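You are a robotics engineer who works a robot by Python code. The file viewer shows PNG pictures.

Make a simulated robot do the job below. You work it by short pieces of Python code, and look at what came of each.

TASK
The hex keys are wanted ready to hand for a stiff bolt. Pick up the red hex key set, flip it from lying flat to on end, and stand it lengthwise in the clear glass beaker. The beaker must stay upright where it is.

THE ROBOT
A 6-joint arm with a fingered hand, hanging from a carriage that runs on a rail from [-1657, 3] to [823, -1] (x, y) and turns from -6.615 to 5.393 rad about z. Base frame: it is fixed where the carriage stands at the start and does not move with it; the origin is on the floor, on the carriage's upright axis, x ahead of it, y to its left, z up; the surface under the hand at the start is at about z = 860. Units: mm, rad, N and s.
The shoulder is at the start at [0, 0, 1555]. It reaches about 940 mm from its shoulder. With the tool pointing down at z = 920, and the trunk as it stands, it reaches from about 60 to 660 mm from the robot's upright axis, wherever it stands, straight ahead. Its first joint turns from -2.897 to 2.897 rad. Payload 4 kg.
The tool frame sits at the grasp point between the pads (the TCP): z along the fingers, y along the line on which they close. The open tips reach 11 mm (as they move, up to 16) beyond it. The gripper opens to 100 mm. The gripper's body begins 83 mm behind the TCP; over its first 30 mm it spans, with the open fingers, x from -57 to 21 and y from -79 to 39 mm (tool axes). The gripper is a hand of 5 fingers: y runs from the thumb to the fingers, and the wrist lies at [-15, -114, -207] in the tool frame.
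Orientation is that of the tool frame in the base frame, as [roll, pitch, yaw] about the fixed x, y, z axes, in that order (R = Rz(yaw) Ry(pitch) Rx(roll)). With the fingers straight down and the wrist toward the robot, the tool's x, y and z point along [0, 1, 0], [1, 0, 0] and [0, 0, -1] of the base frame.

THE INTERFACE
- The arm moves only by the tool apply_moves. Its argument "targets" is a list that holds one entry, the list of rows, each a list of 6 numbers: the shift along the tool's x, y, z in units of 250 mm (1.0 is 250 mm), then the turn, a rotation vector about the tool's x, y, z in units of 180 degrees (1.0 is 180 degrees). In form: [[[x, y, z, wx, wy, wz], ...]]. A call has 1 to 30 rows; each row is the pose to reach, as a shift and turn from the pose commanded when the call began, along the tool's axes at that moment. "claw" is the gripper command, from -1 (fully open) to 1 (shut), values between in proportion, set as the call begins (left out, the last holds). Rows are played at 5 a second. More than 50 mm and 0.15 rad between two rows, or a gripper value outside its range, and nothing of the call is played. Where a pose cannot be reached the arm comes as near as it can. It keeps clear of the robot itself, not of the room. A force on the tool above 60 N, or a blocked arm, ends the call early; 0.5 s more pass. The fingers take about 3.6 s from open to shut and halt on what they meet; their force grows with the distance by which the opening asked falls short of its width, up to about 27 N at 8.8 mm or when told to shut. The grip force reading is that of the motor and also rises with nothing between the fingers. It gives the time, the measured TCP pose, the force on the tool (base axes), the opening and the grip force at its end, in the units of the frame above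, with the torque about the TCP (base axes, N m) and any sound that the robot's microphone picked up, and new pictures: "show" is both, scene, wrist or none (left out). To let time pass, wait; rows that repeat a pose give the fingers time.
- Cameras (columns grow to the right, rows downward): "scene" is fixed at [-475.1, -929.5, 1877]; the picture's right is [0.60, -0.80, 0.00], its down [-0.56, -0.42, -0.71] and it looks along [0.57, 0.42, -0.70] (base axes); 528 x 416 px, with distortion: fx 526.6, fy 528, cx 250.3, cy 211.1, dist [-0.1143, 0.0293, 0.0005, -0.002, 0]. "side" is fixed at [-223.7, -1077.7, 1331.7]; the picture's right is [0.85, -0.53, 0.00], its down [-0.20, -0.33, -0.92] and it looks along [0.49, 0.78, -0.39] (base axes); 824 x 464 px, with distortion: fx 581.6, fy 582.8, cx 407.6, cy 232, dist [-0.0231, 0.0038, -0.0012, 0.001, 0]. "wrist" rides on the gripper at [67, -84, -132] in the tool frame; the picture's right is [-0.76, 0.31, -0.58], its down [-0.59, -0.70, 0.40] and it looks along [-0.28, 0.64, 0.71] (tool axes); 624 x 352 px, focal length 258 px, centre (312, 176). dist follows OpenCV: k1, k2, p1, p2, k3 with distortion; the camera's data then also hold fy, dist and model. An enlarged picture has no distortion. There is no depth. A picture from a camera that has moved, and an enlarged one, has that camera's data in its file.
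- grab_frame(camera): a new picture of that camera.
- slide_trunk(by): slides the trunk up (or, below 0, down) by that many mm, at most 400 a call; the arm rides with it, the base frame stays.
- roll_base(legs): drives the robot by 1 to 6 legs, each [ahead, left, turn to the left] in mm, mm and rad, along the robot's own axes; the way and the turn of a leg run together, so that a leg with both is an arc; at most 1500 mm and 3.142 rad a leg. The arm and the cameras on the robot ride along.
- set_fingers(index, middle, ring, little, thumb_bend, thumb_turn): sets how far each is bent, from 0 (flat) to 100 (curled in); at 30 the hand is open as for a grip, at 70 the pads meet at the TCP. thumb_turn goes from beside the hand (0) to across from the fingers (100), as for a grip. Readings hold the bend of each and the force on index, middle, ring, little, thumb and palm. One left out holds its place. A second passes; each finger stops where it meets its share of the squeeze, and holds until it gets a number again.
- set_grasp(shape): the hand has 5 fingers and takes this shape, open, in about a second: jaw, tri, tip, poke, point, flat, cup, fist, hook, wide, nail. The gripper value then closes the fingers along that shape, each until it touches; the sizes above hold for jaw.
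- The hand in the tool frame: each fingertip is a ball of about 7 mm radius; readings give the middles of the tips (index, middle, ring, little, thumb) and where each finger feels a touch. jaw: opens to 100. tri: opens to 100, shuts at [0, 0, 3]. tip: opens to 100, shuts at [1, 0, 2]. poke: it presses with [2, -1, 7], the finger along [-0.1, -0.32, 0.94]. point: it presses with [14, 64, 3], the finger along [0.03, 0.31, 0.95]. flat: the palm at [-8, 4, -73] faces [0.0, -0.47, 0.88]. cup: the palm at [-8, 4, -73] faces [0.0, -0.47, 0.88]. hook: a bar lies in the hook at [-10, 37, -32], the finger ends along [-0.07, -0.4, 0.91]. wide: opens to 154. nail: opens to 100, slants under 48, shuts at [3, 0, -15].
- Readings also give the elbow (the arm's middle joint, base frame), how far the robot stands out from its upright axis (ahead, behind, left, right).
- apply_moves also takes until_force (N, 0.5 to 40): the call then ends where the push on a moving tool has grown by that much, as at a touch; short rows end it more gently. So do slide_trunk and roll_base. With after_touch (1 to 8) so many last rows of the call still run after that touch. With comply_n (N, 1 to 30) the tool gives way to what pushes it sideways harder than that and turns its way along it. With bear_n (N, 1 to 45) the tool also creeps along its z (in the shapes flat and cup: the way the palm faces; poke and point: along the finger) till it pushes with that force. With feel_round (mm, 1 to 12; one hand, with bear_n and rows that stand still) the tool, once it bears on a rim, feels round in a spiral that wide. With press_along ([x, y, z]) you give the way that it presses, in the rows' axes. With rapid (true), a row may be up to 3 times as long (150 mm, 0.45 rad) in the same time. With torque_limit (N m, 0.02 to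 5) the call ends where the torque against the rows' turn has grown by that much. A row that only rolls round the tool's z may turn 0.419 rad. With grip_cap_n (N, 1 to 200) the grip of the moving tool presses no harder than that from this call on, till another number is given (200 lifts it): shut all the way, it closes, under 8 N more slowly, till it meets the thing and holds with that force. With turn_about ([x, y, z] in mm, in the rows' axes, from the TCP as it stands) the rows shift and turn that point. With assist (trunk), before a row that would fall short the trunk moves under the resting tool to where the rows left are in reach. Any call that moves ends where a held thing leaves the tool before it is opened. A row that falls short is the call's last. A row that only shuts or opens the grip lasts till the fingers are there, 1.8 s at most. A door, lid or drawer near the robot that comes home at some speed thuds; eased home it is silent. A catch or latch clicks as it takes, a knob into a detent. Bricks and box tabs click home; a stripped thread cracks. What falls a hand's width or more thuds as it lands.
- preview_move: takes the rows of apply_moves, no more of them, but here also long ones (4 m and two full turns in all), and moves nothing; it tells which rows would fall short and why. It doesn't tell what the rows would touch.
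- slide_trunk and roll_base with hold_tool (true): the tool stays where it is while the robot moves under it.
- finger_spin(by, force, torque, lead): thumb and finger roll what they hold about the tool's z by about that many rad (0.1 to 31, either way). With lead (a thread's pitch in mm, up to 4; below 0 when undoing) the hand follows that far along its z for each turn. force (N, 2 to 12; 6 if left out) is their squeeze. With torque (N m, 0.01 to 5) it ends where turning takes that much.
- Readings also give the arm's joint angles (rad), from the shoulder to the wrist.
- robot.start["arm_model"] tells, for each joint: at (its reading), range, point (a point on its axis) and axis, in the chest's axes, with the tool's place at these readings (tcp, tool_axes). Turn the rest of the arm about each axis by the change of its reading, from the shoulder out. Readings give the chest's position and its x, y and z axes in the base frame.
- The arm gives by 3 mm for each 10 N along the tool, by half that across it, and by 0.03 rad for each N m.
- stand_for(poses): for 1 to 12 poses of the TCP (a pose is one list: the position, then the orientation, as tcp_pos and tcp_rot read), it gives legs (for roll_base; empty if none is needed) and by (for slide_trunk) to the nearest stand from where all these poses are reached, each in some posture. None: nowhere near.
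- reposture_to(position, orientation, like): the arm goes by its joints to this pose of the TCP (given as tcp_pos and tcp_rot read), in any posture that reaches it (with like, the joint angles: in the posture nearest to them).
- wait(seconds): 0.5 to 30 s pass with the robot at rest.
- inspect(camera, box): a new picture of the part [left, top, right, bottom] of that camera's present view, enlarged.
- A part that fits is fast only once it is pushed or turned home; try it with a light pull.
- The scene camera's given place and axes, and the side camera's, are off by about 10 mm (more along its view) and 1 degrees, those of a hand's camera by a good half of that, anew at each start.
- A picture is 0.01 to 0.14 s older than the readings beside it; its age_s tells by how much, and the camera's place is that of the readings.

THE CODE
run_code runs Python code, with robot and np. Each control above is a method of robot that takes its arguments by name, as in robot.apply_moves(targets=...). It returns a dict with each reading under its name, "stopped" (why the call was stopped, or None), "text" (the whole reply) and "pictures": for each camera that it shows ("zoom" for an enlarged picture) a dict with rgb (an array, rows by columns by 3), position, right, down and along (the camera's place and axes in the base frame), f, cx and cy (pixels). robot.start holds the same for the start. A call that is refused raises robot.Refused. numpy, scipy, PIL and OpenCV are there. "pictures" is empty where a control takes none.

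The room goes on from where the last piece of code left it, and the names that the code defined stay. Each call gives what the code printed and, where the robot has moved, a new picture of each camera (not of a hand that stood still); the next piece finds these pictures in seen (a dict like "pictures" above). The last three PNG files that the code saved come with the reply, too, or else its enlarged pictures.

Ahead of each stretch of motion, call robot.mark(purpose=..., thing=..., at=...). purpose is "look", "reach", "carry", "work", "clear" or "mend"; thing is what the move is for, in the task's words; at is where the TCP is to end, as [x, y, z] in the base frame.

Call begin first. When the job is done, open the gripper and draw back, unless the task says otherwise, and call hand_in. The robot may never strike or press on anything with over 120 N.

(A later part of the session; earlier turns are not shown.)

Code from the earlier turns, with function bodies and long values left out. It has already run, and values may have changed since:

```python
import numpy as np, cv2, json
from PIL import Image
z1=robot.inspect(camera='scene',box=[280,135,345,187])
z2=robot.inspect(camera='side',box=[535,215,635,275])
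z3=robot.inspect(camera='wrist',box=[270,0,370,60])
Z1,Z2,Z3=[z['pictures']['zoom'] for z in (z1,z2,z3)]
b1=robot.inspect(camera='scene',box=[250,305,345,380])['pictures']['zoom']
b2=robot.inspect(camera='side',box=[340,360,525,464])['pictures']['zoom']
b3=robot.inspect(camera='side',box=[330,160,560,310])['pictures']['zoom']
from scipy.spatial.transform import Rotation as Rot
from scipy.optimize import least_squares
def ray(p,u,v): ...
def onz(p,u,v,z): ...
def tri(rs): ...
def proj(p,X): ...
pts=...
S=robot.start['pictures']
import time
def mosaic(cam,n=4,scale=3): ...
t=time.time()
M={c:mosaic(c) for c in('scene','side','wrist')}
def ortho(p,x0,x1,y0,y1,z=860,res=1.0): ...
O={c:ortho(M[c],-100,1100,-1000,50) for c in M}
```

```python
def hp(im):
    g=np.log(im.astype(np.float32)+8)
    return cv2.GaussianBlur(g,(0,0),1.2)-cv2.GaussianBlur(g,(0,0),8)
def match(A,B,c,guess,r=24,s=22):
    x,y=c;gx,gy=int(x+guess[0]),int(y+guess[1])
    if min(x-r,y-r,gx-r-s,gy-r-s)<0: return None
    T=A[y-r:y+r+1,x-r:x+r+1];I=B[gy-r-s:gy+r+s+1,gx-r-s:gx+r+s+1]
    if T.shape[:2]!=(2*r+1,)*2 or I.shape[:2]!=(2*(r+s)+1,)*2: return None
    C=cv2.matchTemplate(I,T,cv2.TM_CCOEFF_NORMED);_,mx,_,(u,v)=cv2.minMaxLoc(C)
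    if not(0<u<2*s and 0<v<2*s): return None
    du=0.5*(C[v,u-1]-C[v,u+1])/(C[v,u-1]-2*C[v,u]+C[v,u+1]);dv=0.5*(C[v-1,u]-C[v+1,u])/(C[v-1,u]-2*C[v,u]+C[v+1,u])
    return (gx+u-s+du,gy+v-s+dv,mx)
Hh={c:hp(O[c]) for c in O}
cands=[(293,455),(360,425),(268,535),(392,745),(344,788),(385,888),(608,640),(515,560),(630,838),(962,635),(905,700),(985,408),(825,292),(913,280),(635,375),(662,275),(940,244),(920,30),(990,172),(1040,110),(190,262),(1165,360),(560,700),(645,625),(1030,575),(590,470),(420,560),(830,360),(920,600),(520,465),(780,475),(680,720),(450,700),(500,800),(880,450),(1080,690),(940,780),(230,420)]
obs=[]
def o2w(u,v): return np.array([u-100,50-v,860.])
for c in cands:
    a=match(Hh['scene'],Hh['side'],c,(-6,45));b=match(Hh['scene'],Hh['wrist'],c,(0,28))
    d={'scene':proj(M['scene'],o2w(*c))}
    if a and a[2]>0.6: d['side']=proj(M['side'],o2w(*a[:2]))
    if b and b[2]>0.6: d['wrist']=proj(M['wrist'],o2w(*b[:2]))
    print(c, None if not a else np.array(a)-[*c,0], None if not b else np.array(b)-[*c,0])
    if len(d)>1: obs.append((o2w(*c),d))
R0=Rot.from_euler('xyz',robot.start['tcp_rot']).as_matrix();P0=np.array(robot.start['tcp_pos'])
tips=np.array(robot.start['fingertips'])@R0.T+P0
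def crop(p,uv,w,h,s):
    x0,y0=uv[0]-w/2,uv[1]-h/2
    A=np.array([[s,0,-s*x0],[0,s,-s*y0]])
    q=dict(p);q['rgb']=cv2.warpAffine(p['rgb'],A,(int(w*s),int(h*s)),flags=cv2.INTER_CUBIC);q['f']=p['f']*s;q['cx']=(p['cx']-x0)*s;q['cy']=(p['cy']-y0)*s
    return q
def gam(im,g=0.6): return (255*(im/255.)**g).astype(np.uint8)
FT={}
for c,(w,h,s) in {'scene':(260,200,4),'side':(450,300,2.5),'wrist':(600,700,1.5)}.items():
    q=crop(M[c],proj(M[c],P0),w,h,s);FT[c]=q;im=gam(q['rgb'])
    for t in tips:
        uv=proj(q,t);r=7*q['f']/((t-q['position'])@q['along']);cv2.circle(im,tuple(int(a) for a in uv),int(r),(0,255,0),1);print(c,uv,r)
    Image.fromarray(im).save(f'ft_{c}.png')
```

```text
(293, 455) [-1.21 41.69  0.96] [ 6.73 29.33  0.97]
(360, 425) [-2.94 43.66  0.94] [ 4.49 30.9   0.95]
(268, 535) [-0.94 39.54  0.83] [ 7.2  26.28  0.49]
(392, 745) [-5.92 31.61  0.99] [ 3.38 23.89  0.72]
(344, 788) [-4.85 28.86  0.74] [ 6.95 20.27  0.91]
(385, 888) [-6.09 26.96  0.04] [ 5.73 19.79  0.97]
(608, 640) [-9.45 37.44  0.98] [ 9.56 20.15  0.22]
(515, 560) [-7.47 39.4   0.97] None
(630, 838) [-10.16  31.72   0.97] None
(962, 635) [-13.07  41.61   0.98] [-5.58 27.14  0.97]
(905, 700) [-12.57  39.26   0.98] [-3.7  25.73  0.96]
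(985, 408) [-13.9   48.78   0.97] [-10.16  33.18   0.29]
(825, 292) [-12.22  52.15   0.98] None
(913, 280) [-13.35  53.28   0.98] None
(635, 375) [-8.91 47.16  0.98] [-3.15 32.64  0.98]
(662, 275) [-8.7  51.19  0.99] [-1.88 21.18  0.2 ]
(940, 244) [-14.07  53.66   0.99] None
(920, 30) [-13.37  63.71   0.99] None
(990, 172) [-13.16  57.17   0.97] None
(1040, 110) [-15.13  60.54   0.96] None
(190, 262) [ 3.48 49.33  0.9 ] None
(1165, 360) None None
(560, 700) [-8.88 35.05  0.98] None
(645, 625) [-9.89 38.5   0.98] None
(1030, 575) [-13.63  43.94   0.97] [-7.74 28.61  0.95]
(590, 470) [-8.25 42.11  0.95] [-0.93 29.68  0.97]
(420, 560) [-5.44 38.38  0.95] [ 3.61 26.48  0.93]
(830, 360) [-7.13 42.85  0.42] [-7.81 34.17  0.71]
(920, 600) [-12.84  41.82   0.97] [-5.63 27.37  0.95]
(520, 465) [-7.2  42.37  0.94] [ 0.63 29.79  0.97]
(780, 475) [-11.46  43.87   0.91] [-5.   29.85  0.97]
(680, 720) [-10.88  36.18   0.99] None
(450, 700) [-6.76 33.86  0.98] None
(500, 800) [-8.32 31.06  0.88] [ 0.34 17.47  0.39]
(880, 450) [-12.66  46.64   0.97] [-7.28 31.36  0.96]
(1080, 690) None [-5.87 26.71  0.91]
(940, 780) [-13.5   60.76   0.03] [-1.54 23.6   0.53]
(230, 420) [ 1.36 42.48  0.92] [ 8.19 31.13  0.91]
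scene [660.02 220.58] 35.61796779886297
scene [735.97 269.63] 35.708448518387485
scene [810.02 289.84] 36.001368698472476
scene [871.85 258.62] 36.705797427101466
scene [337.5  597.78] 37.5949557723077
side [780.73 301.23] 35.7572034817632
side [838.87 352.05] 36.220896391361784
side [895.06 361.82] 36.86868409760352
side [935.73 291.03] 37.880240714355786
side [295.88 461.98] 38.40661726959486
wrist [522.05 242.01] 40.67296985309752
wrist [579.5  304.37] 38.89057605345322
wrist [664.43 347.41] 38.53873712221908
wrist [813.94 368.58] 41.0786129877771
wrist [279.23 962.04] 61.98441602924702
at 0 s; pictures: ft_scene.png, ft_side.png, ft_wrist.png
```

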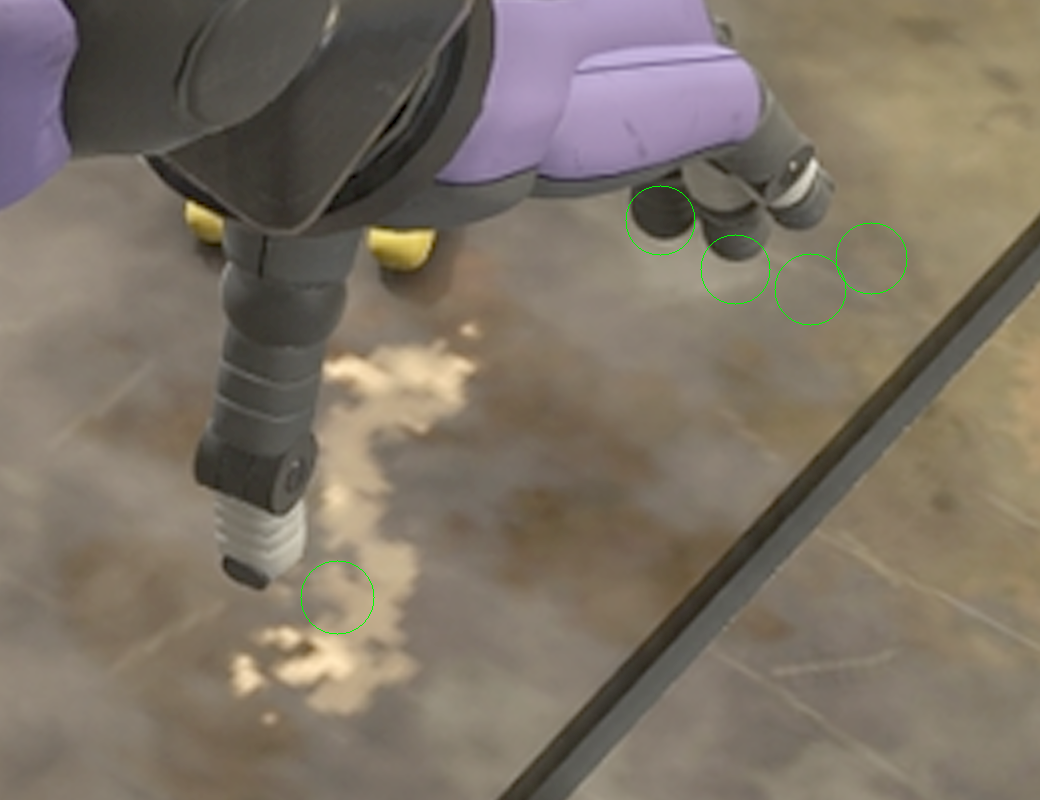

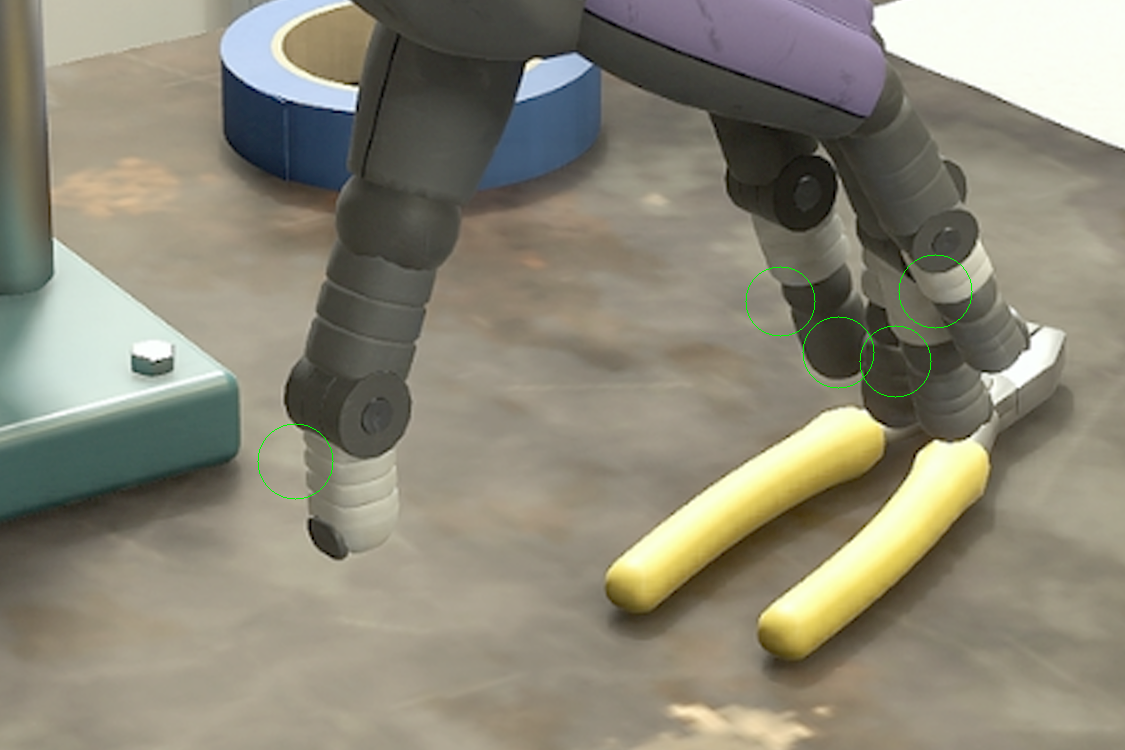

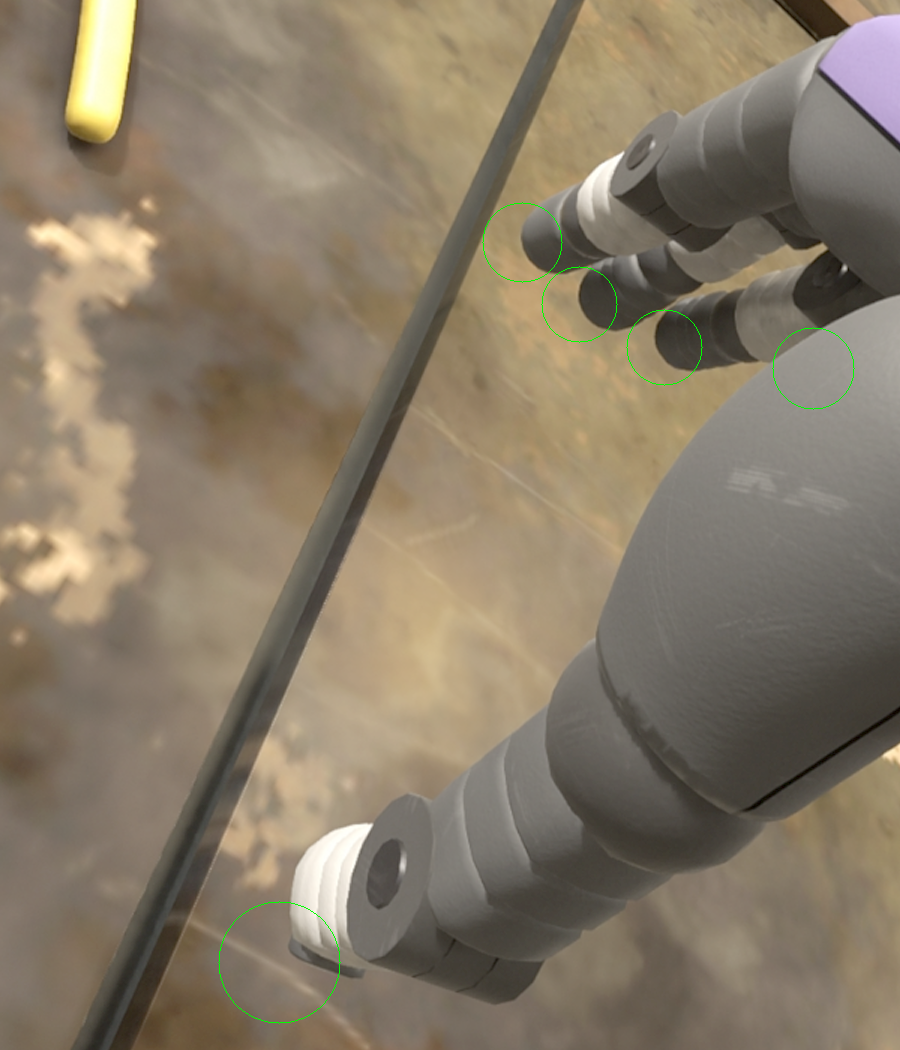

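```python
def corr(p,c):
    # c: shift (right,down,along) and rotvec in the camera's own axes
    B=np.array([p['right'],p['down'],p['along']],float).T
    u,_,vt=np.linalg.svd(B);B=u@vt
    q=dict(p);q['position']=np.array(p['position'])+B@c[:3]
    B2=B@Rot.from_rotvec(c[3:6]).as_matrix()
    q['right'],q['down'],q['along']=B2.T
    return q
cams=['scene','side','wrist']
tipobs=[('scene',FT['scene'],tips[4],(262,548),7),('scene',FT['scene'],tips[1],(663,206),4),('scene',FT['scene'],tips[2],(735,226),4),('scene',FT['scene'],tips[3],(800,196),4),
('side',FT['side'],tips[4],(353,514),7),('side',FT['side'],tips[0],(838,345),4),('side',FT['side'],tips[1],(896,394),4),('side',FT['side'],tips[2],(952,405),4),('side',FT['side'],tips[3],(993,336),4),
('wrist',FT['wrist'],tips[0],(560,236),5),('wrist',FT['wrist'],tips[1],(617,294),5),('wrist',FT['wrist'],tips[2],(692,336),5),('wrist',FT['wrist'],tips[4],(355,895),14)]
planeobs=[(X,[(c,M[c],uv) for c,uv in d.items()]) for X,d in obs if not (abs(X[0]-730)<1 and abs(X[1]+310)<1)]
freeobs=[(tri([ray(p,*uv) for p,uv in zip((Z1,Z2,Z3),v)])[0],[(c,p,np.array(uv)) for c,p,uv in zip(cams,(Z1,Z2,Z3),v)]) for k,v in pts.items() if k.startswith('riv')]
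def BA(planeobs,freeobs,tipobs,zsig=5):
    n=len(planeobs);m=len(freeobs)
    def res(x):
        C={c:x[6*i:6*i+6]*[1,1,1,1e-3,1e-3,1e-3] for i,c in enumerate(cams)};zt=x[18]
        cache={}
        def cc(c,p):
            if id(p) not in cache: cache[id(p)]=corr(p,C[c])
            return cache[id(p)]
        r=[]
        for c in cams:
            k=0.6 if c=='wrist' else 1
            r+=list(C[c]/(k*np.array([7,7,12,.012,.012,.012])))
        r.append((zt-860)/zsig)
        for i,(X,o) in enumerate(planeobs):
            P=np.array([*x[19+2*i:21+2*i],zt])
            for c,p,uv in o: r+=list((proj(cc(c,p),P)-uv)/0.7)
        for i,(X,o) in enumerate(freeobs):
            P=x[19+2*n+3*i:22+2*n+3*i]
            for c,p,uv in o: r+=list((proj(cc(c,p),P)-uv)/1.5)
        for c,p,P,uv,s in tipobs: r+=list((proj(cc(c,p),P)-uv)/s)
        return np.array(r)
    x0=np.concatenate([np.zeros(18),[860]]+[X[:2] for X,o in planeobs]+[X for X,o in freeobs])
    s=least_squares(res,x0,loss='soft_l1',f_scale=2)
    C={c:s.x[6*i:6*i+6]*[1,1,1,1e-3,1e-3,1e-3] for i,c in enumerate(cams)}
    cov=np.linalg.inv(s.jac.T@s.jac)
    print(s.x[:18].reshape(3,6),s.x[18],'rms',np.sqrt(np.mean(s.fun**2)),'\nsig',np.sqrt(np.diag(cov))[:23],'\ntips',s.fun[-2*len(tipobs):])
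    return C,s.x[18],s
C,ZT,sol=BA(planeobs,freeobs,tipobs)
K={}
for k,v in pts.items():
    rs=[ray(corr(p,C[c]),*uv) for c,p,uv in zip(cams,(Z1,Z2,Z3),v)]
    K[k],e=tri(rs);print(k,K[k],np.array(e))
B1=corr(b1,C['scene']);B2=corr(b2,C['side'])
print(tri([ray(B1,262,173),ray(B2,406,188)]),onz(B1,236,296,ZT))
```

```text
[[  2.38   8.24  11.08  -3.54  10.11   0.53]
 [ -0.9   -8.51  -1.14   0.21 -11.93   3.14]
 [ -7.33   0.69 -10.84  -2.94  -0.93   4.6 ]] 859.923101699559 rms 0.512447120895297 
sig [3.96 2.34 6.77 1.81 3.25 3.38 3.02 0.91 4.67 1.   3.68 2.02 0.61 0.83
 1.3  2.97 1.91 2.92 0.86 0.58 0.55 0.65 0.65] 
tips [-0.32 -1.7  -0.2   0.17  0.45  0.17 -0.27 -0.41  0.16 -0.66 -0.07 -0.15
  0.03  0.4   0.11  0.26  0.02  0.09 -0.05  0.17 -0.78  0.39  0.36  0.11
  0.11  0.45]
nTL [ 556.92 -347.4   887.21] [0.31 0.28 0.09]
nTR [ 640.66 -409.47  887.42] [0.39 0.16 0.27]
nBL [ 555.56 -349.01  859.71] [0.29 0.11 0.3 ]
nBR [ 639.68 -411.11  859.87] [0.36 0.32 0.2 ]
fTL [ 575.09 -322.51  887.65] [0.56 0.49 0.2 ]
fTR [ 659.54 -384.22  887.23] [0.25 0.16 0.39]
fBL [ 574.19 -323.82  859.58] [0.09 0.12 0.17]
rivL [ 563.82 -357.18  873.98] [0.08 0.08 0.04]
rivR [ 629.14 -405.3   873.9 ] [0.27 0.21 0.13]
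(array([  40.8 , -680.48,  954.17]), [np.float64(0.06922621287387412), np.float64(0.06922621287397027)]) [  41.78 -675.76  859.92]
at 0 s; pictures: none, as the robot has not moved
```

```python
# rim fit from the dark ring
rim1=[(262,88),(300,96),(330,117),(350,148),(356,185),(346,219),(318,247),(280,259),(245,258),(168,165),(176,132),(197,107),(226,92)]
rim2=[(400,84),(450,89),(500,109),(540,148),(556,195),(545,237),(510,271),(465,290),(420,295),(375,291),(256,190),(266,150),(295,117),(345,92)]
def rimres(x):
    return [np.linalg.norm(onz(p,*uv,x[2])[:2]-x[:2])-x[3] for p,L in((B1,rim1),(B2,rim2)) for uv in L]
s=least_squares(rimres,[41,-680,954,35]);print(s.x,np.array(s.fun));RIM=s.x
def circ(c,r,z,n=120):
    a=np.linspace(0,2*np.pi,n);return np.stack([c[0]+r*np.cos(a),c[1]+r*np.sin(a),np.full(n,z)],1)
def draw(im,p,P,col=(0,255,0),closed=False):
    cv2.polylines(im,[(proj(p,P)*16).astype(np.int32)],closed,col,1,cv2.LINE_AA,4)
q=crop(B1,(264,220),330,340,3);im=q['rgb'].copy()
draw(im,q,circ(RIM,RIM[3],RIM[2]));draw(im,q,circ(RIM,34,860),(255,0,0));Image.fromarray(im).save('rim1.png')
im=B2['rgb'].copy();draw(im,B2,circ(RIM,RIM[3],RIM[2]));draw(im,B2,circ(RIM,34,900),(255,0,0));Image.fromarray(im).save('rim2.png')
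AM=robot.start['arm_model'];AT=np.array(AM['at']);RG=np.array(AM['range']);PT=np.array(AM['point']);AX=np.array(AM['axis'])
JI=[0,1,3,4,5,6]
def fk(q,chest):
    R=np.eye(3);t=np.zeros(3);J=[]
    for k,i in enumerate(JI):
        J.append(R@PT[i]+t+chest)
        Ri=Rot.from_rotvec(AX[i]/np.linalg.norm(AX[i])*(q[k]-AT[i])).as_matrix()
        t=t+R@(PT[i]-Ri@PT[i]);R=R@Ri
    return R@np.array(AM['tcp'])+t+chest,R@np.array(AM['tool_axes']).T,np.array(J)
LO,HI=RG[JI,0],RG[JI,1]
def ik(P,R,chest,q0):
    def r(q):
        p,Rq,_=fk(q,chest);return np.concatenate([(p-P)/300,Rot.from_matrix(R.T@Rq).as_rotvec()])
    s=least_squares(r,np.clip(q0,LO+1e-4,HI-1e-4),bounds=(LO,HI),max_nfev=60);return s.x,np.linalg.norm(s.fun)
q0=AT[JI]
Cs=(K['nTL']+K['nTR']+K['fTL']+K['fTR'])/4;d=(K['nTR']-K['nTL']+K['fTR']-K['fTL']+K['nBR']-K['nBL']);d[2]=0;print(np.linalg.norm(d)/3);d/=np.linalg.norm(d);print(Cs,d,np.degrees(np.arctan2(d[1],d[0])))
up=np.array([0,0,1.])
def graspR(e,al,sg):
    z=np.sin(al)*e-np.cos(al)*up;x=sg*(np.cos(al)*e+np.sin(al)*up);return np.array([x,np.cross(z,x),z]).T
def placeR(psi,al,sg):
    e=-up;u=np.array([np.cos(psi),np.sin(psi),0]);z=np.sin(al)*e-np.cos(al)*u;x=sg*(np.cos(al)*e+np.sin(al)*u);return np.array([x,np.cross(z,x),z]).T
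for sg,al in((1,40),(-1,50)):
  for es in(1,-1):
    for cx in(0,150,300,450,600,800):
        e=es*d;P=Cs-42*e;P[2]=878
        q,err=ik(P,graspR(e,np.radians(al),sg),np.array([cx,0,1555.]),np.array([np.arctan2(366,600-cx),.5,1,0,0,0]))
        print('grasp',sg,es,cx,q,round(err,3))
```

```text
[  40.61 -680.54  955.42   35.51] [ 0.07  0.39 -0.36 -1.28 -1.47 -0.81 -0.03  0.18  0.59 -1.28 -0.75 -0.3
  0.05  1.66  1.63  0.63 -1.06 -1.01  0.03  0.97  1.49  1.12  0.62 -1.19
 -0.98 -0.07  1.18]
104.46345406497342
[ 608.05 -365.9   887.38] [ 0.81 -0.59  0.  ] -36.38014144323886
grasp 1 1 0 [ 0.24  0.71  0.18  0.78 -0.32  1.67] 0.243
grasp 1 1 150 [ 0.26  0.43  0.51  0.92 -0.35  1.59] 0.0
grasp 1 1 300 [ 0.41 -0.07  1.22  0.88 -0.42  1.35] 0.0
grasp 1 1 450 [ 0.95 -0.37  1.5   0.44 -0.28  1.18] 0.0
grasp 1 1 600 [ 2.25 -0.36  1.49 -0.6  -0.31  0.64] 0.0
grasp 1 1 800 [ 2.82  0.09  1.03 -1.04 -0.48  0.44] 0.0
grasp 1 -1 0 [ 0.74  0.98  0.07 -0.79 -0.9  -0.68] 0.958
grasp 1 -1 150 [ 0.88  0.94  0.03 -0.87 -1.04 -0.79] 0.729
grasp 1 -1 300 [ 1.06  0.88  0.03 -0.92 -1.21 -0.93] 0.539
grasp 1 -1 450 [ 1.26  0.83  0.03 -0.78 -1.42 -1.25] 0.381
grasp 1 -1 600 [ 1.38  0.69  0.29  0.21 -1.78 -2.33] 0.219
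grasp 1 -1 800 [ 1.65  0.8   0.03  0.93 -1.46  3.  ] 0.309
grasp -1 1 0 [ 0.79  0.67  0.21 -0.68 -0.08 -1.65] 0.174
grasp -1 1 150 [ 1.12  0.57  0.2  -0.97 -0.17 -1.87] 0.014
grasp -1 1 300 [ 1.54  0.32  0.6  -1.3  -0.49 -1.85] 0.0
grasp -1 1 450 [ 1.98  0.45  0.29 -1.47 -0.74 -2.13] 0.002
grasp -1 1 600 [ 2.32  0.62  0.03 -1.44 -0.99 -2.39] 0.088
grasp -1 1 800 [ 2.6   0.74  0.03 -1.36 -1.21 -2.59] 0.32
grasp -1 -1 0 [ 0.39  1.    0.03  0.8  -1.08  0.77] 1.027
grasp -1 -1 150 [ 0.44  0.93  0.03  1.02 -1.05  0.52] 0.76
grasp -1 -1 300 [ 0.52  0.85  0.03  1.21 -0.99  0.31] 0.518
grasp -1 -1 450 [ 0.66  0.76  0.03  1.31 -0.89  0.16] 0.306
grasp -1 -1 600 [ 0.87  0.67  0.03  1.31 -0.73  0.07] 0.136
grasp -1 -1 800 [ 1.31  0.57  0.13  1.2  -0.42 -0.11] 0.006
at 0 s; pictures: rim1.png, rim2.png
```

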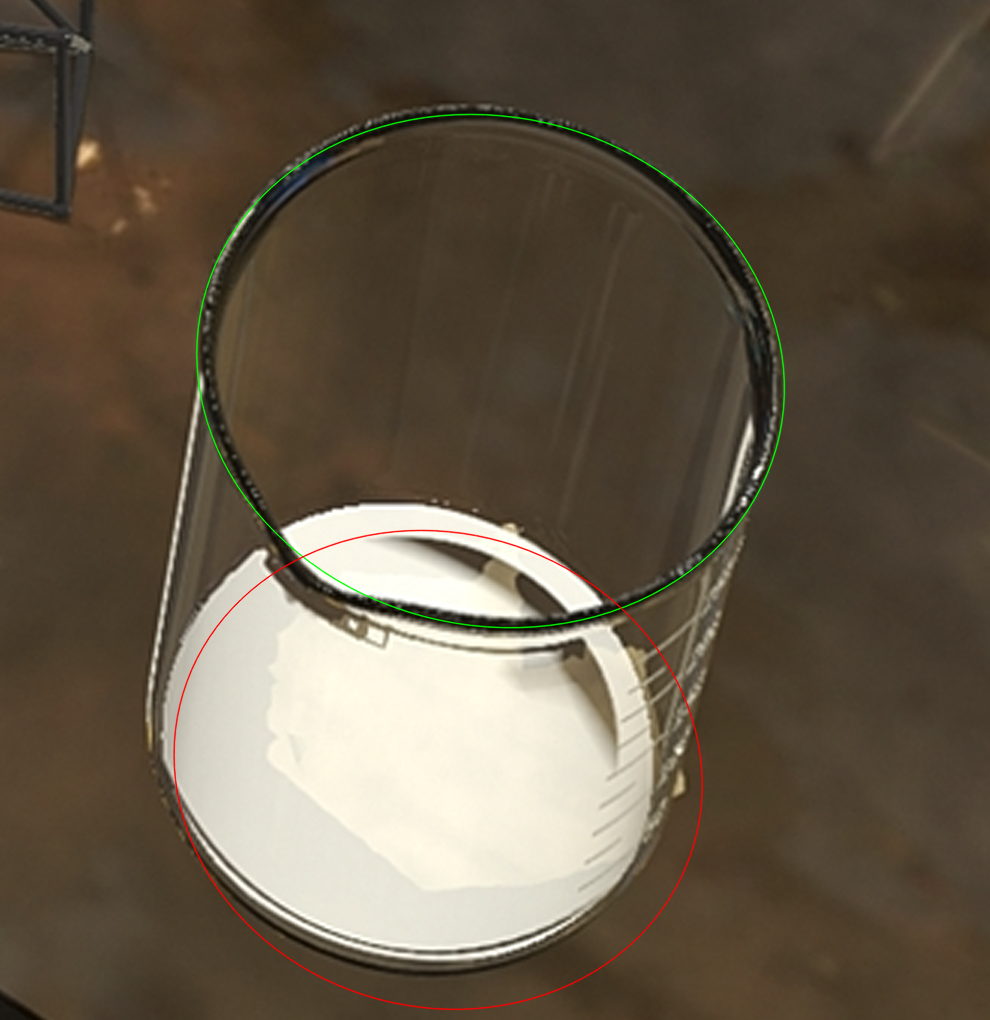

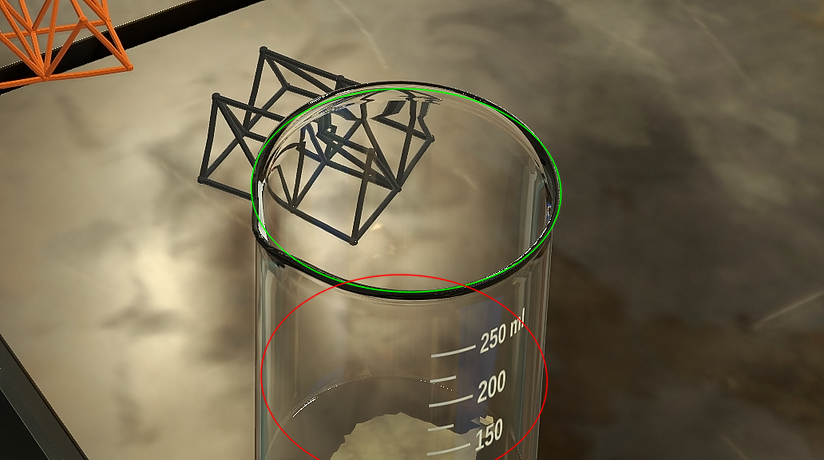

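```python
b1b=corr(robot.inspect(camera='scene',box=[262,315,330,352])['pictures']['zoom'],C['scene'])
b1c=corr(robot.inspect(camera='scene',box=[268,338,320,378])['pictures']['zoom'],C['scene'])
b2b=corr(robot.inspect(camera='side',box=[380,372,484,432])['pictures']['zoom'],C['side'])
def up2(p,s):
    h,w=p['rgb'].shape[:2];return crop(p,(w/2,h/2),w,h,s)
b1b,b1c,b2b=up2(b1b,2),up2(b1c,2),up2(b2b,1.5)
for n,p in(('a',b1b),('b',b1c),('c',b2b)): Image.fromarray(gam(p['rgb'],.7)).save(n+'.png')
def ell(x):
    r=[]
    for p,L in((B1,rim1),(B2,rim2)):
        for uv in L:
            v=onz(p,*uv,x[2])[:2]-x[:2];a=np.arctan2(v[1],v[0]);r.append(np.linalg.norm(v)-x[3]-x[4]*np.cos(2*a)-x[5]*np.sin(2*a))
    return r
s=least_squares(ell,[41,-680,954,35,0,0]);print(s.x,np.array(s.fun))
def tilt(x):
    n=np.array([x[4],x[5],1]);r=[]
    for p,L in((B1,rim1),(B2,rim2)):
        for uv in L:
            o,dd=ray(p,*uv);P=o+dd*((x[:3]-o)@n)/(dd@n);r.append(np.linalg.norm(P-x[:3])-x[3])
    return r
s=least_squares(tilt,[41,-680,954,35,0,0]);print(s.x,np.array(s.fun))
```

```text
[  40.68 -680.7   955.58   35.36   -0.28    0.98] [-0.64  0.34  0.28 -0.3  -0.86 -0.98 -0.83 -0.58  0.35 -0.19 -0.45 -0.79
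 -0.82  0.7   0.71  0.24 -0.51  0.01  0.75  1.02  1.    0.39 -0.1   0.08
  0.14  0.36  0.69]
[  40.79 -680.58  955.26   34.45   -0.03   -0.06] [-0.14  0.52  0.29 -0.22 -0.42 -0.15  0.11  0.13  0.71 -0.05  0.06 -0.04
 -0.1  -0.02  0.19  0.07 -0.48 -0.11  0.37  0.37  0.2  -0.37 -0.68  0.04
 -0.1  -0.14 -0.04]
at 0 s; pictures: a.png, b.png, c.png
```

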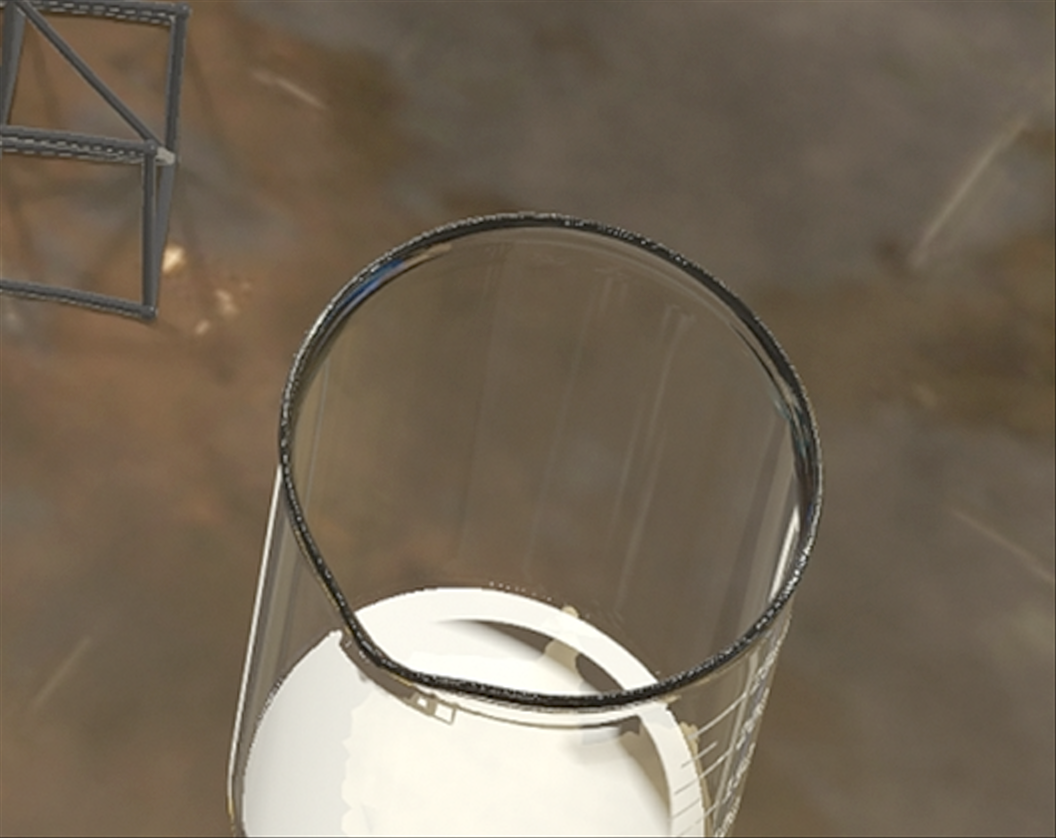

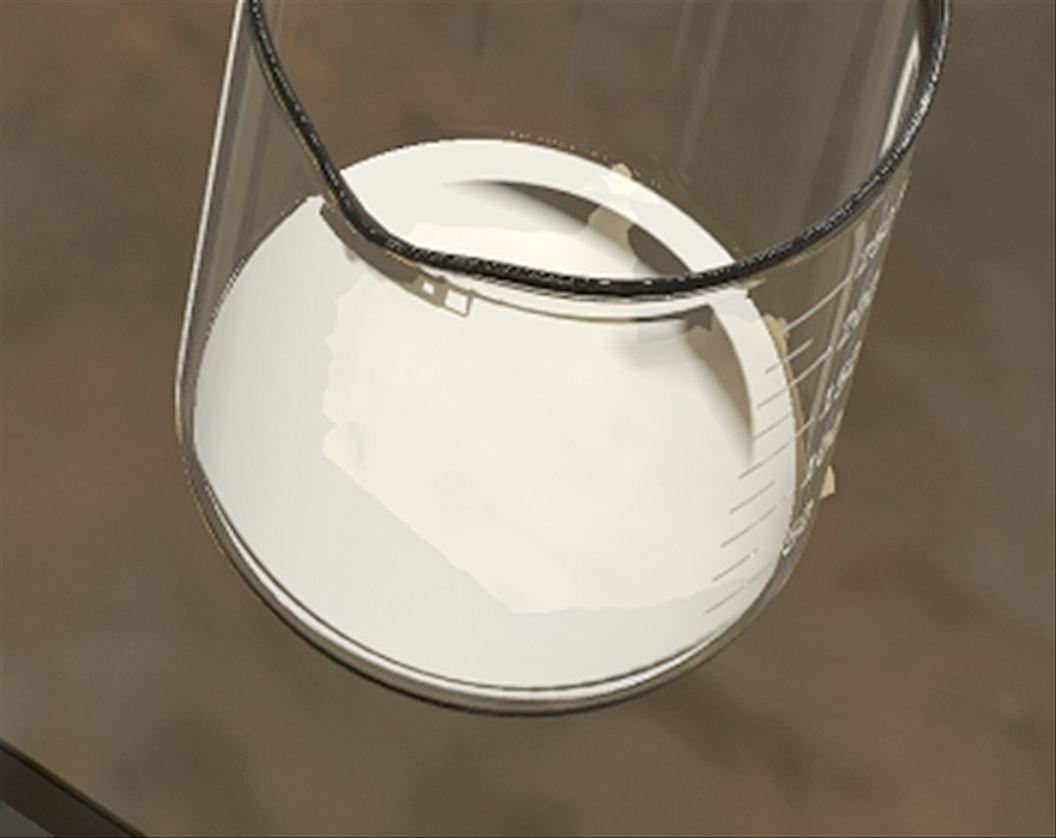

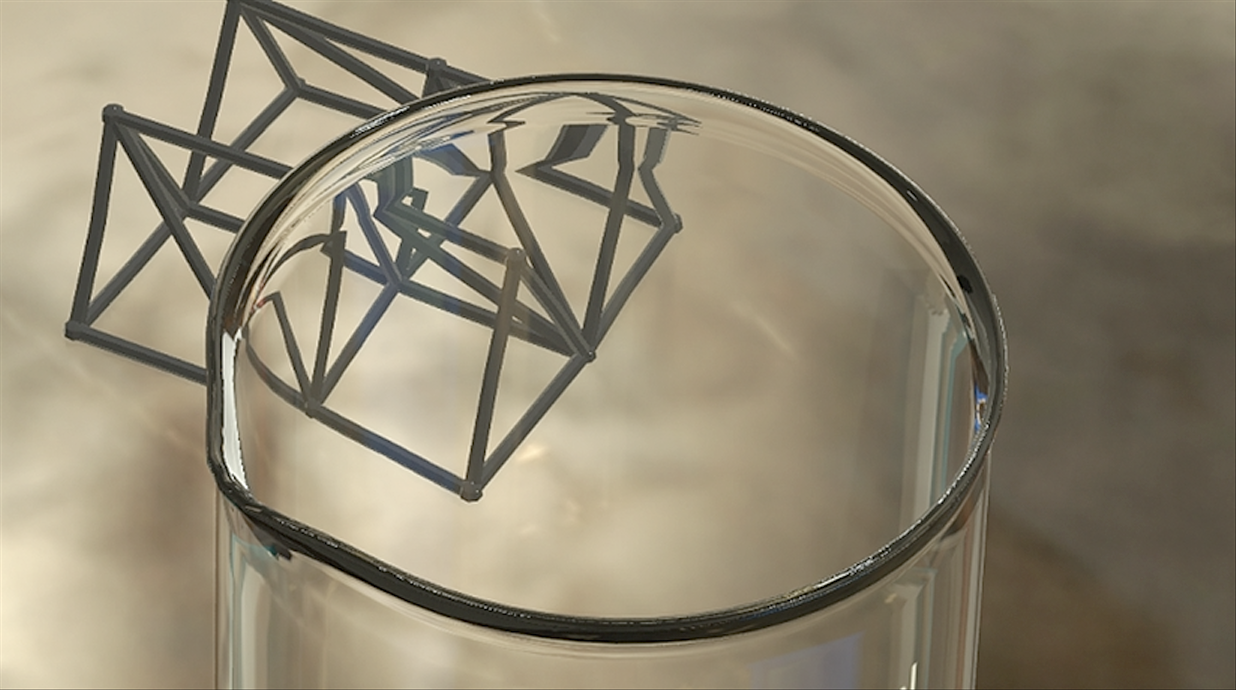

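```python
rimA=[(530,217),(620,234),(700,276),(765,340),(805,412),(817,480),(803,560),(760,626),(690,678),(600,700),(520,696),(284,440),(297,368),(335,305),(400,254),(460,228)]
rimC=[(600,77),(700,87),(800,120),(890,174),(960,245),(998,340),(985,440),(930,515),(850,578),(750,616),(640,630),(540,622),(222,280),(260,208),(330,146),(420,103),(510,82)]
sil=[(b1c,(240,8)),(b1c,(207,200)),(b1c,(178,370)),(b1c,(908,185)),(b1c,(870,330)),(b2b,(213,540)),(b2b,(213,680)),(b2b,(989,500)),(b2b,(978,680)),(B2,(254,450)),(B2,(537,450))]
def cyl(x):
    n=np.array([x[4],x[5],1]);n=n/np.linalg.norm(n);r=[]
    for p,L in((b1b,rimA),(b2b,rimC)):
        for uv in L:
            o,dd=ray(p,*uv);P=o+dd*((x[:3]-o)@n)/(dd@n);r.append(np.linalg.norm(P-x[:3])-x[3])
    for p,uv in sil:
        o,dd=ray(p,*uv);m=np.cross(dd,n);r.append(abs((x[:3]-o)@m)/np.linalg.norm(m)-x[6])
    return r
s=least_squares(cyl,[41,-680,954,35,0,0,33]);print(s.x.round(3).tolist(),np.array(s.fun));BK=s.x
al=np.radians(40)
Pg=Cs-42*d;Pg[2]=880
for cx in(200,250,300,350):
    ch=np.array([cx,0,1555.])
    qg,err=ik(Pg,graspR(d,al,1),ch,[.4,0,1.2,.9,-.4,1.3]);print(cx,'grasp',qg,round(err,3))
    for psi in(-36,0,30,60,90):
        P=Cs+69*d;P[2]=965
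        q,err=ik(P,placeR(np.radians(psi),al,1),ch,qg)
        q1,e1=ik(np.array([41,-680,962.]),placeR(np.radians(psi),al,1),ch,q)
        q2,e2=ik(np.array([41,-680,1080.]),placeR(np.radians(psi),al,1),ch,q1)
        print('  psi',psi,'flip',q,round(err,3),'place',q1,round(e1,3),'above',q2,round(e2,3))
```

```text
[40.168, -680.896, 956.387, 34.497, -0.017, -0.056, 34.37] [ 0.54  0.09 -0.37 -0.64 -0.41 -0.34 -0.22 -0.28 -0.07 -0.31 -0.33 -0.02
  0.01 -0.07 -0.21  0.15  0.08  0.24  0.   -0.15  0.07  0.19  0.24 -0.08
  0.32  0.41  0.33  0.08  0.03  0.19  0.2   0.18  0.13 -0.46 -0.41 -0.39
  0.26  0.38  0.12  0.14  0.14  0.21  0.27 -0.26]
200 grasp [ 0.29  0.21  0.87  0.95 -0.42  1.45] 0.0
  psi -36 flip [ 0.45  1.01  0.03  1.29 -1.03  0.21] 0.649 place [ 1.46  0.9   0.15  0.97 -0.4  -0.38] 0.385 above [ 1.44  1.05  0.12  1.13 -0.46 -0.54] 0.248
  psi 0 flip [ 0.35  0.95  0.05  1.22 -0.66 -0.14] 0.426 place [ 1.52  0.8   0.21  0.65 -0.12 -0.68] 0.101 above [ 1.49  0.7   0.77  0.83 -0.47 -1.01] 0.0
  psi 30 flip [ 0.31  0.84  0.14  1.08 -0.4  -0.38] 0.193 place [ 1.72  0.84  0.03  0.12  0.16 -1.02] 0.057 above [ 1.67  0.99  0.03  0.23 -0.03 -1.02] 0.287
  psi 60 flip [ 0.35  0.53  0.67  0.84 -0.31 -0.78] 0.0 place [ 2.01  0.77  0.21 -0.58 -0.06 -1.47] 0.001 above [ 2.02  0.51  1.1  -0.72 -0.57 -1.07] 0.0
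  psi 90 flip [ 0.6   0.22  1.18  0.17 -0.37 -1.07] 0.0 place [ 2.12  0.84  0.17 -0.94 -0.31 -1.73] 0.215 above [ 2.16  1.    0.14 -1.11 -0.4  -1.58] 0.056
250 grasp [ 0.34  0.06  1.08  0.93 -0.44  1.39] 0.0
  psi -36 flip [ 0.48  0.98  0.03  1.37 -1.01  0.13] 0.564 place [ 1.54  0.89  0.16  0.92 -0.37 -0.41] 0.379 above [ 1.52  1.04  0.13  1.08 -0.43 -0.57] 0.239
  psi 0 flip [ 0.37  0.92  0.04  1.26 -0.65 -0.16] 0.335 place [ 1.62  0.8   0.21  0.57 -0.1  -0.72] 0.1 above [ 1.58  0.69  0.78  0.74 -0.47 -1.03] 0.0
  psi 30 flip [ 0.33  0.81  0.14  1.12 -0.39 -0.38] 0.102 place [ 1.83  0.59  0.59  0.01 -0.15 -1.1 ] 0.0 above [ 1.83  0.45  1.2   0.01 -0.61 -1.1 ] 0.0
  psi 60 flip [ 0.39  0.34  0.99  0.84 -0.39 -0.9 ] 0.0 place [ 2.09  0.78  0.21 -0.62 -0.09 -1.5 ] 0.054 above [ 2.11  0.6   0.95 -0.79 -0.52 -1.12] 0.0
  psi 90 flip [ 0.69  0.1   1.34  0.09 -0.41 -1.09] 0.0 place [ 2.18  0.86  0.17 -0.95 -0.34 -1.76] 0.272 above [ 2.22  1.01  0.13 -1.12 -0.42 -1.61] 0.119
300 grasp [ 0.41 -0.07  1.23  0.88 -0.43  1.35] 0.0
  psi -36 flip [ 0.51  0.96  0.03  1.43 -0.99  0.06] 0.481 place [ 1.63  0.89  0.17  0.87 -0.33 -0.45] 0.382 above [ 1.6   1.04  0.15  1.02 -0.41 -0.59] 0.239
  psi 0 flip [ 0.4   0.89  0.04  1.3  -0.64 -0.18] 0.247 place [ 1.72  0.81  0.21  0.49 -0.07 -0.77] 0.111 above [ 1.68  0.7   0.76  0.65 -0.45 -1.03] 0.0
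  psi 30 flip [ 0.35  0.77  0.14  1.15 -0.37 -0.38] 0.015 place [ 1.94  0.74  0.3  -0.08 -0.01 -1.15] 0.0 above [ 1.94  0.5   1.11 -0.1  -0.58 -1.1 ] 0.0
  psi 60 flip [ 0.44  0.19  1.21  0.81 -0.43 -0.96] 0.0 place [ 2.15  0.8   0.21 -0.64 -0.13 -1.52] 0.114 above [ 2.19  0.71  0.74 -0.83 -0.46 -1.21] 0.0
  psi 90 flip [ 0.8  -0.    1.46 -0.01 -0.43 -1.1 ] 0.0 place [ 2.24  0.88  0.16 -0.95 -0.37 -1.78] 0.335 above [ 2.27  1.03  0.13 -1.12 -0.44 -1.63] 0.187
350 grasp [ 0.51 -0.18  1.35  0.8  -0.4   1.31] 0.0
  psi -36 flip [ 0.55  0.93  0.03  1.47 -0.96  0.01] 0.4 place [ 1.71  0.89  0.18  0.81 -0.3  -0.49] 0.393 above [ 1.68  1.04  0.16  0.96 -0.38 -0.62] 0.247
  psi 0 flip [ 0.43  0.86  0.05  1.33 -0.62 -0.2 ] 0.162 place [ 1.81  0.82  0.21  0.41 -0.06 -0.82] 0.134 above [ 1.78  0.74  0.68  0.55 -0.42 -1.02] 0.0
  psi 30 flip [ 0.38  0.47  0.73  1.26 -0.46 -0.7 ] 0.0 place [ 2.03  0.79  0.21 -0.16  0.01 -1.2 ] 0.05 above [ 2.04  0.57  0.99 -0.19 -0.53 -1.1 ] 0.0
  psi 60 flip [ 0.5   0.06  1.37  0.76 -0.45 -1.  ] 0.0 place [ 2.22  0.83  0.21 -0.66 -0.16 -1.54] 0.181 above [ 2.26  0.98  0.19 -0.81 -0.28 -1.44] 0.0
  psi 90 flip [ 0.95 -0.09  1.55 -0.15 -0.43 -1.12] 0.0 place [ 2.29  0.9   0.15 -0.95 -0.4  -1.8 ] 0.404 above [ 2.32  1.05  0.13 -1.11 -0.46 -1.66] 0.26
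at 0 s; pictures: none, as the robot has not moved
```

```python
robot.mark(purpose='reach',thing='red hex key set',at=[float(a) for a in Pg])
r=robot.set_grasp(shape='tip');print(r['text'])
r=robot.roll_base(legs=[[250,0,0]]);print(r['text'])
```

```text
time_s: 0.9
tcp_pos: [184.5, -454.4, 981.0]
tcp_rot: [-3.141, 0.002, 1.572]
wrist_force: [-0.2, -0.6, 0.4]
ft_torque: [0.0, 0.01, 0.0]
finger_gap: 99.8
finger_force: 0.1
shape: tip
bend: [30.0, 89.0, 90.0, 91.0, 29.0, 98.0]
finger forces: [0.0, 0.0, 0.1, 0.0, 0.0, 0.0]
fingertips: [[1.4, 55.0, -0.3], [-8.3, -11.4, -29.5], [-23.8, -14.9, -35.7], [-34.7, -12.8, -41.1], [-0.4, -58.2, 2.9]]
joint angles: [1.585, 0.511, 0.0, 0.967, -1.461, -0.92, -0.155]
elbow: [-2.3, -211.5, 1248.9]
trunk travel left (down, up): [-508.0, 92.0]
robot x, y, heading: [-2.0, 1.6, -0.004]
stands out: [274.0, 94.0, 94.0, 516.0]
chest position: [-1.2, -0.2, 1555.8]
chest axes: [[1.0, 0.0, 0.0], [0.0, 1.0, 0.0], [0.0, 0.0, 1.0]]
time_s: 2.9
tcp_pos: [432.2, -455.1, 981.8]
tcp_rot: [-3.141, 0.002, 1.57]
wrist_force: [0.5, -0.5, -0.7]
ft_torque: [0.03, -0.01, -0.02]
finger_gap: 99.8
finger_force: 0.0
shape: tip
bend: [30.0, 91.0, 94.0, 96.0, 29.0, 98.0]
finger forces: [0.1, 0.0, 0.0, 0.0, 0.0, 0.0]
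fingertips: [[1.4, 55.0, -0.3], [-9.0, -10.8, -32.0], [-24.0, -17.6, -40.8], [-33.6, -15.3, -49.5], [-0.4, -58.2, 2.9]]
joint angles: [1.585, 0.511, 0.0, 0.967, -1.459, -0.922, -0.155]
elbow: [242.8, -214.5, 1248.9]
trunk travel left (down, up): [-508.0, 92.0]
robot x, y, heading: [250.5, 0.6, 0.001]
stands out: [274.0, 94.0, 94.0, 517.0]
chest position: [248.0, 0.3, 1555.6]
chest axes: [[1.0, -0.0019, 0.0], [0.0019, 1.0, 0.0], [0.0, 0.0, 1.0]]
at 3 s; pictures: scene, wrist, side
```

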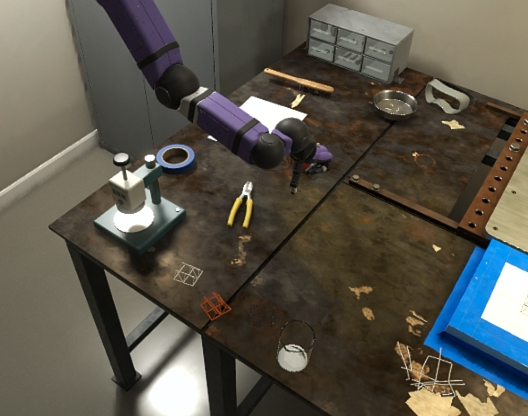

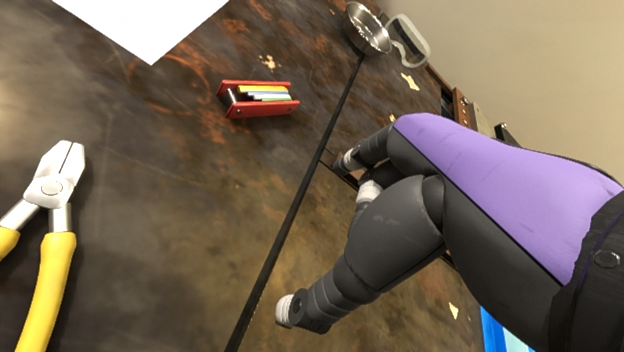

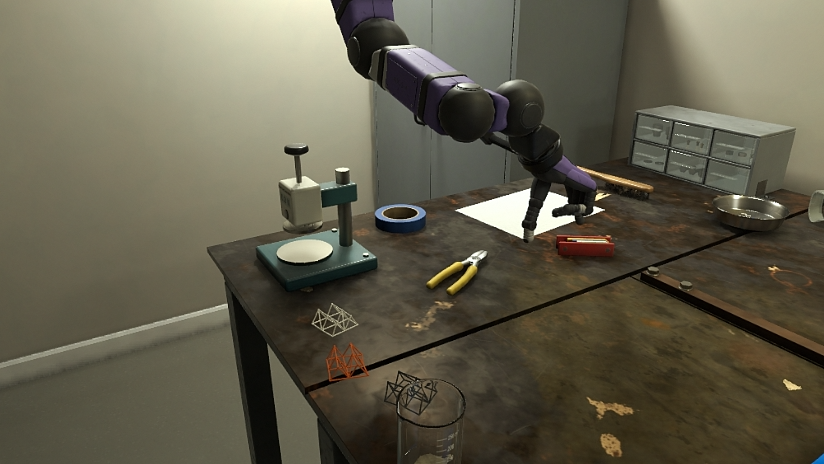

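```python
def pose(r): return np.array(r['tcp_pos']),Rot.from_euler('xyz',r['tcp_rot']).as_matrix()
def zoom(cam,box,s=1):
    p=corr(robot.inspect(camera=cam,box=[int(b) for b in box])['pictures']['zoom'],C[cam])
    return up2(p,s) if s!=1 else p
nn=np.cross(up,d)
L_,W_,H_=104.5,32.5,27.7
def boxedges(c,a,b,h):
    import itertools
    V={s:c+s[0]*a/2+s[1]*b/2+s[2]*h/2 for s in itertools.product((-1,1),repeat=3)}
    return [np.array([V[s],V[t]]) for s in V for t in V if s<t and sum(i!=j for i,j in zip(s,t))==1]
C0=np.array([Cs[0],Cs[1],860+H_/2])-0.7*nn
def show(p,r,name,box=None,g=.7,extra=None):
    im=gam(p['rgb'],g);P,R=pose(r)
    for t in np.array(r['fingertips'])@R.T+P:
        uv=proj(p,t);rr=7*p['f']/((t-p['position'])@p['along']);cv2.circle(im,tuple(int(a) for a in uv),int(rr),(0,255,0),1)
    for e in (box or []): draw(im,p,e,(0,255,255))
    for e in (extra or []): draw(im,p,e,(255,0,255))
    Image.fromarray(im).save(name+'.png')
BX=boxedges(C0,L_*d,W_*nn,H_*up)
r1=r
s1=zoom('side',[495,160,665,262],1.5);show(s1,r,'a',BX)
w1=zoom('wrist',[200,62,320,130],2);show(w1,r,'b',BX)
c1=zoom('scene',[270,125,360,200],2);show(c1,r,'c',BX)
```

```text
at 3 s; pictures: a.png, b.png, c.png
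```

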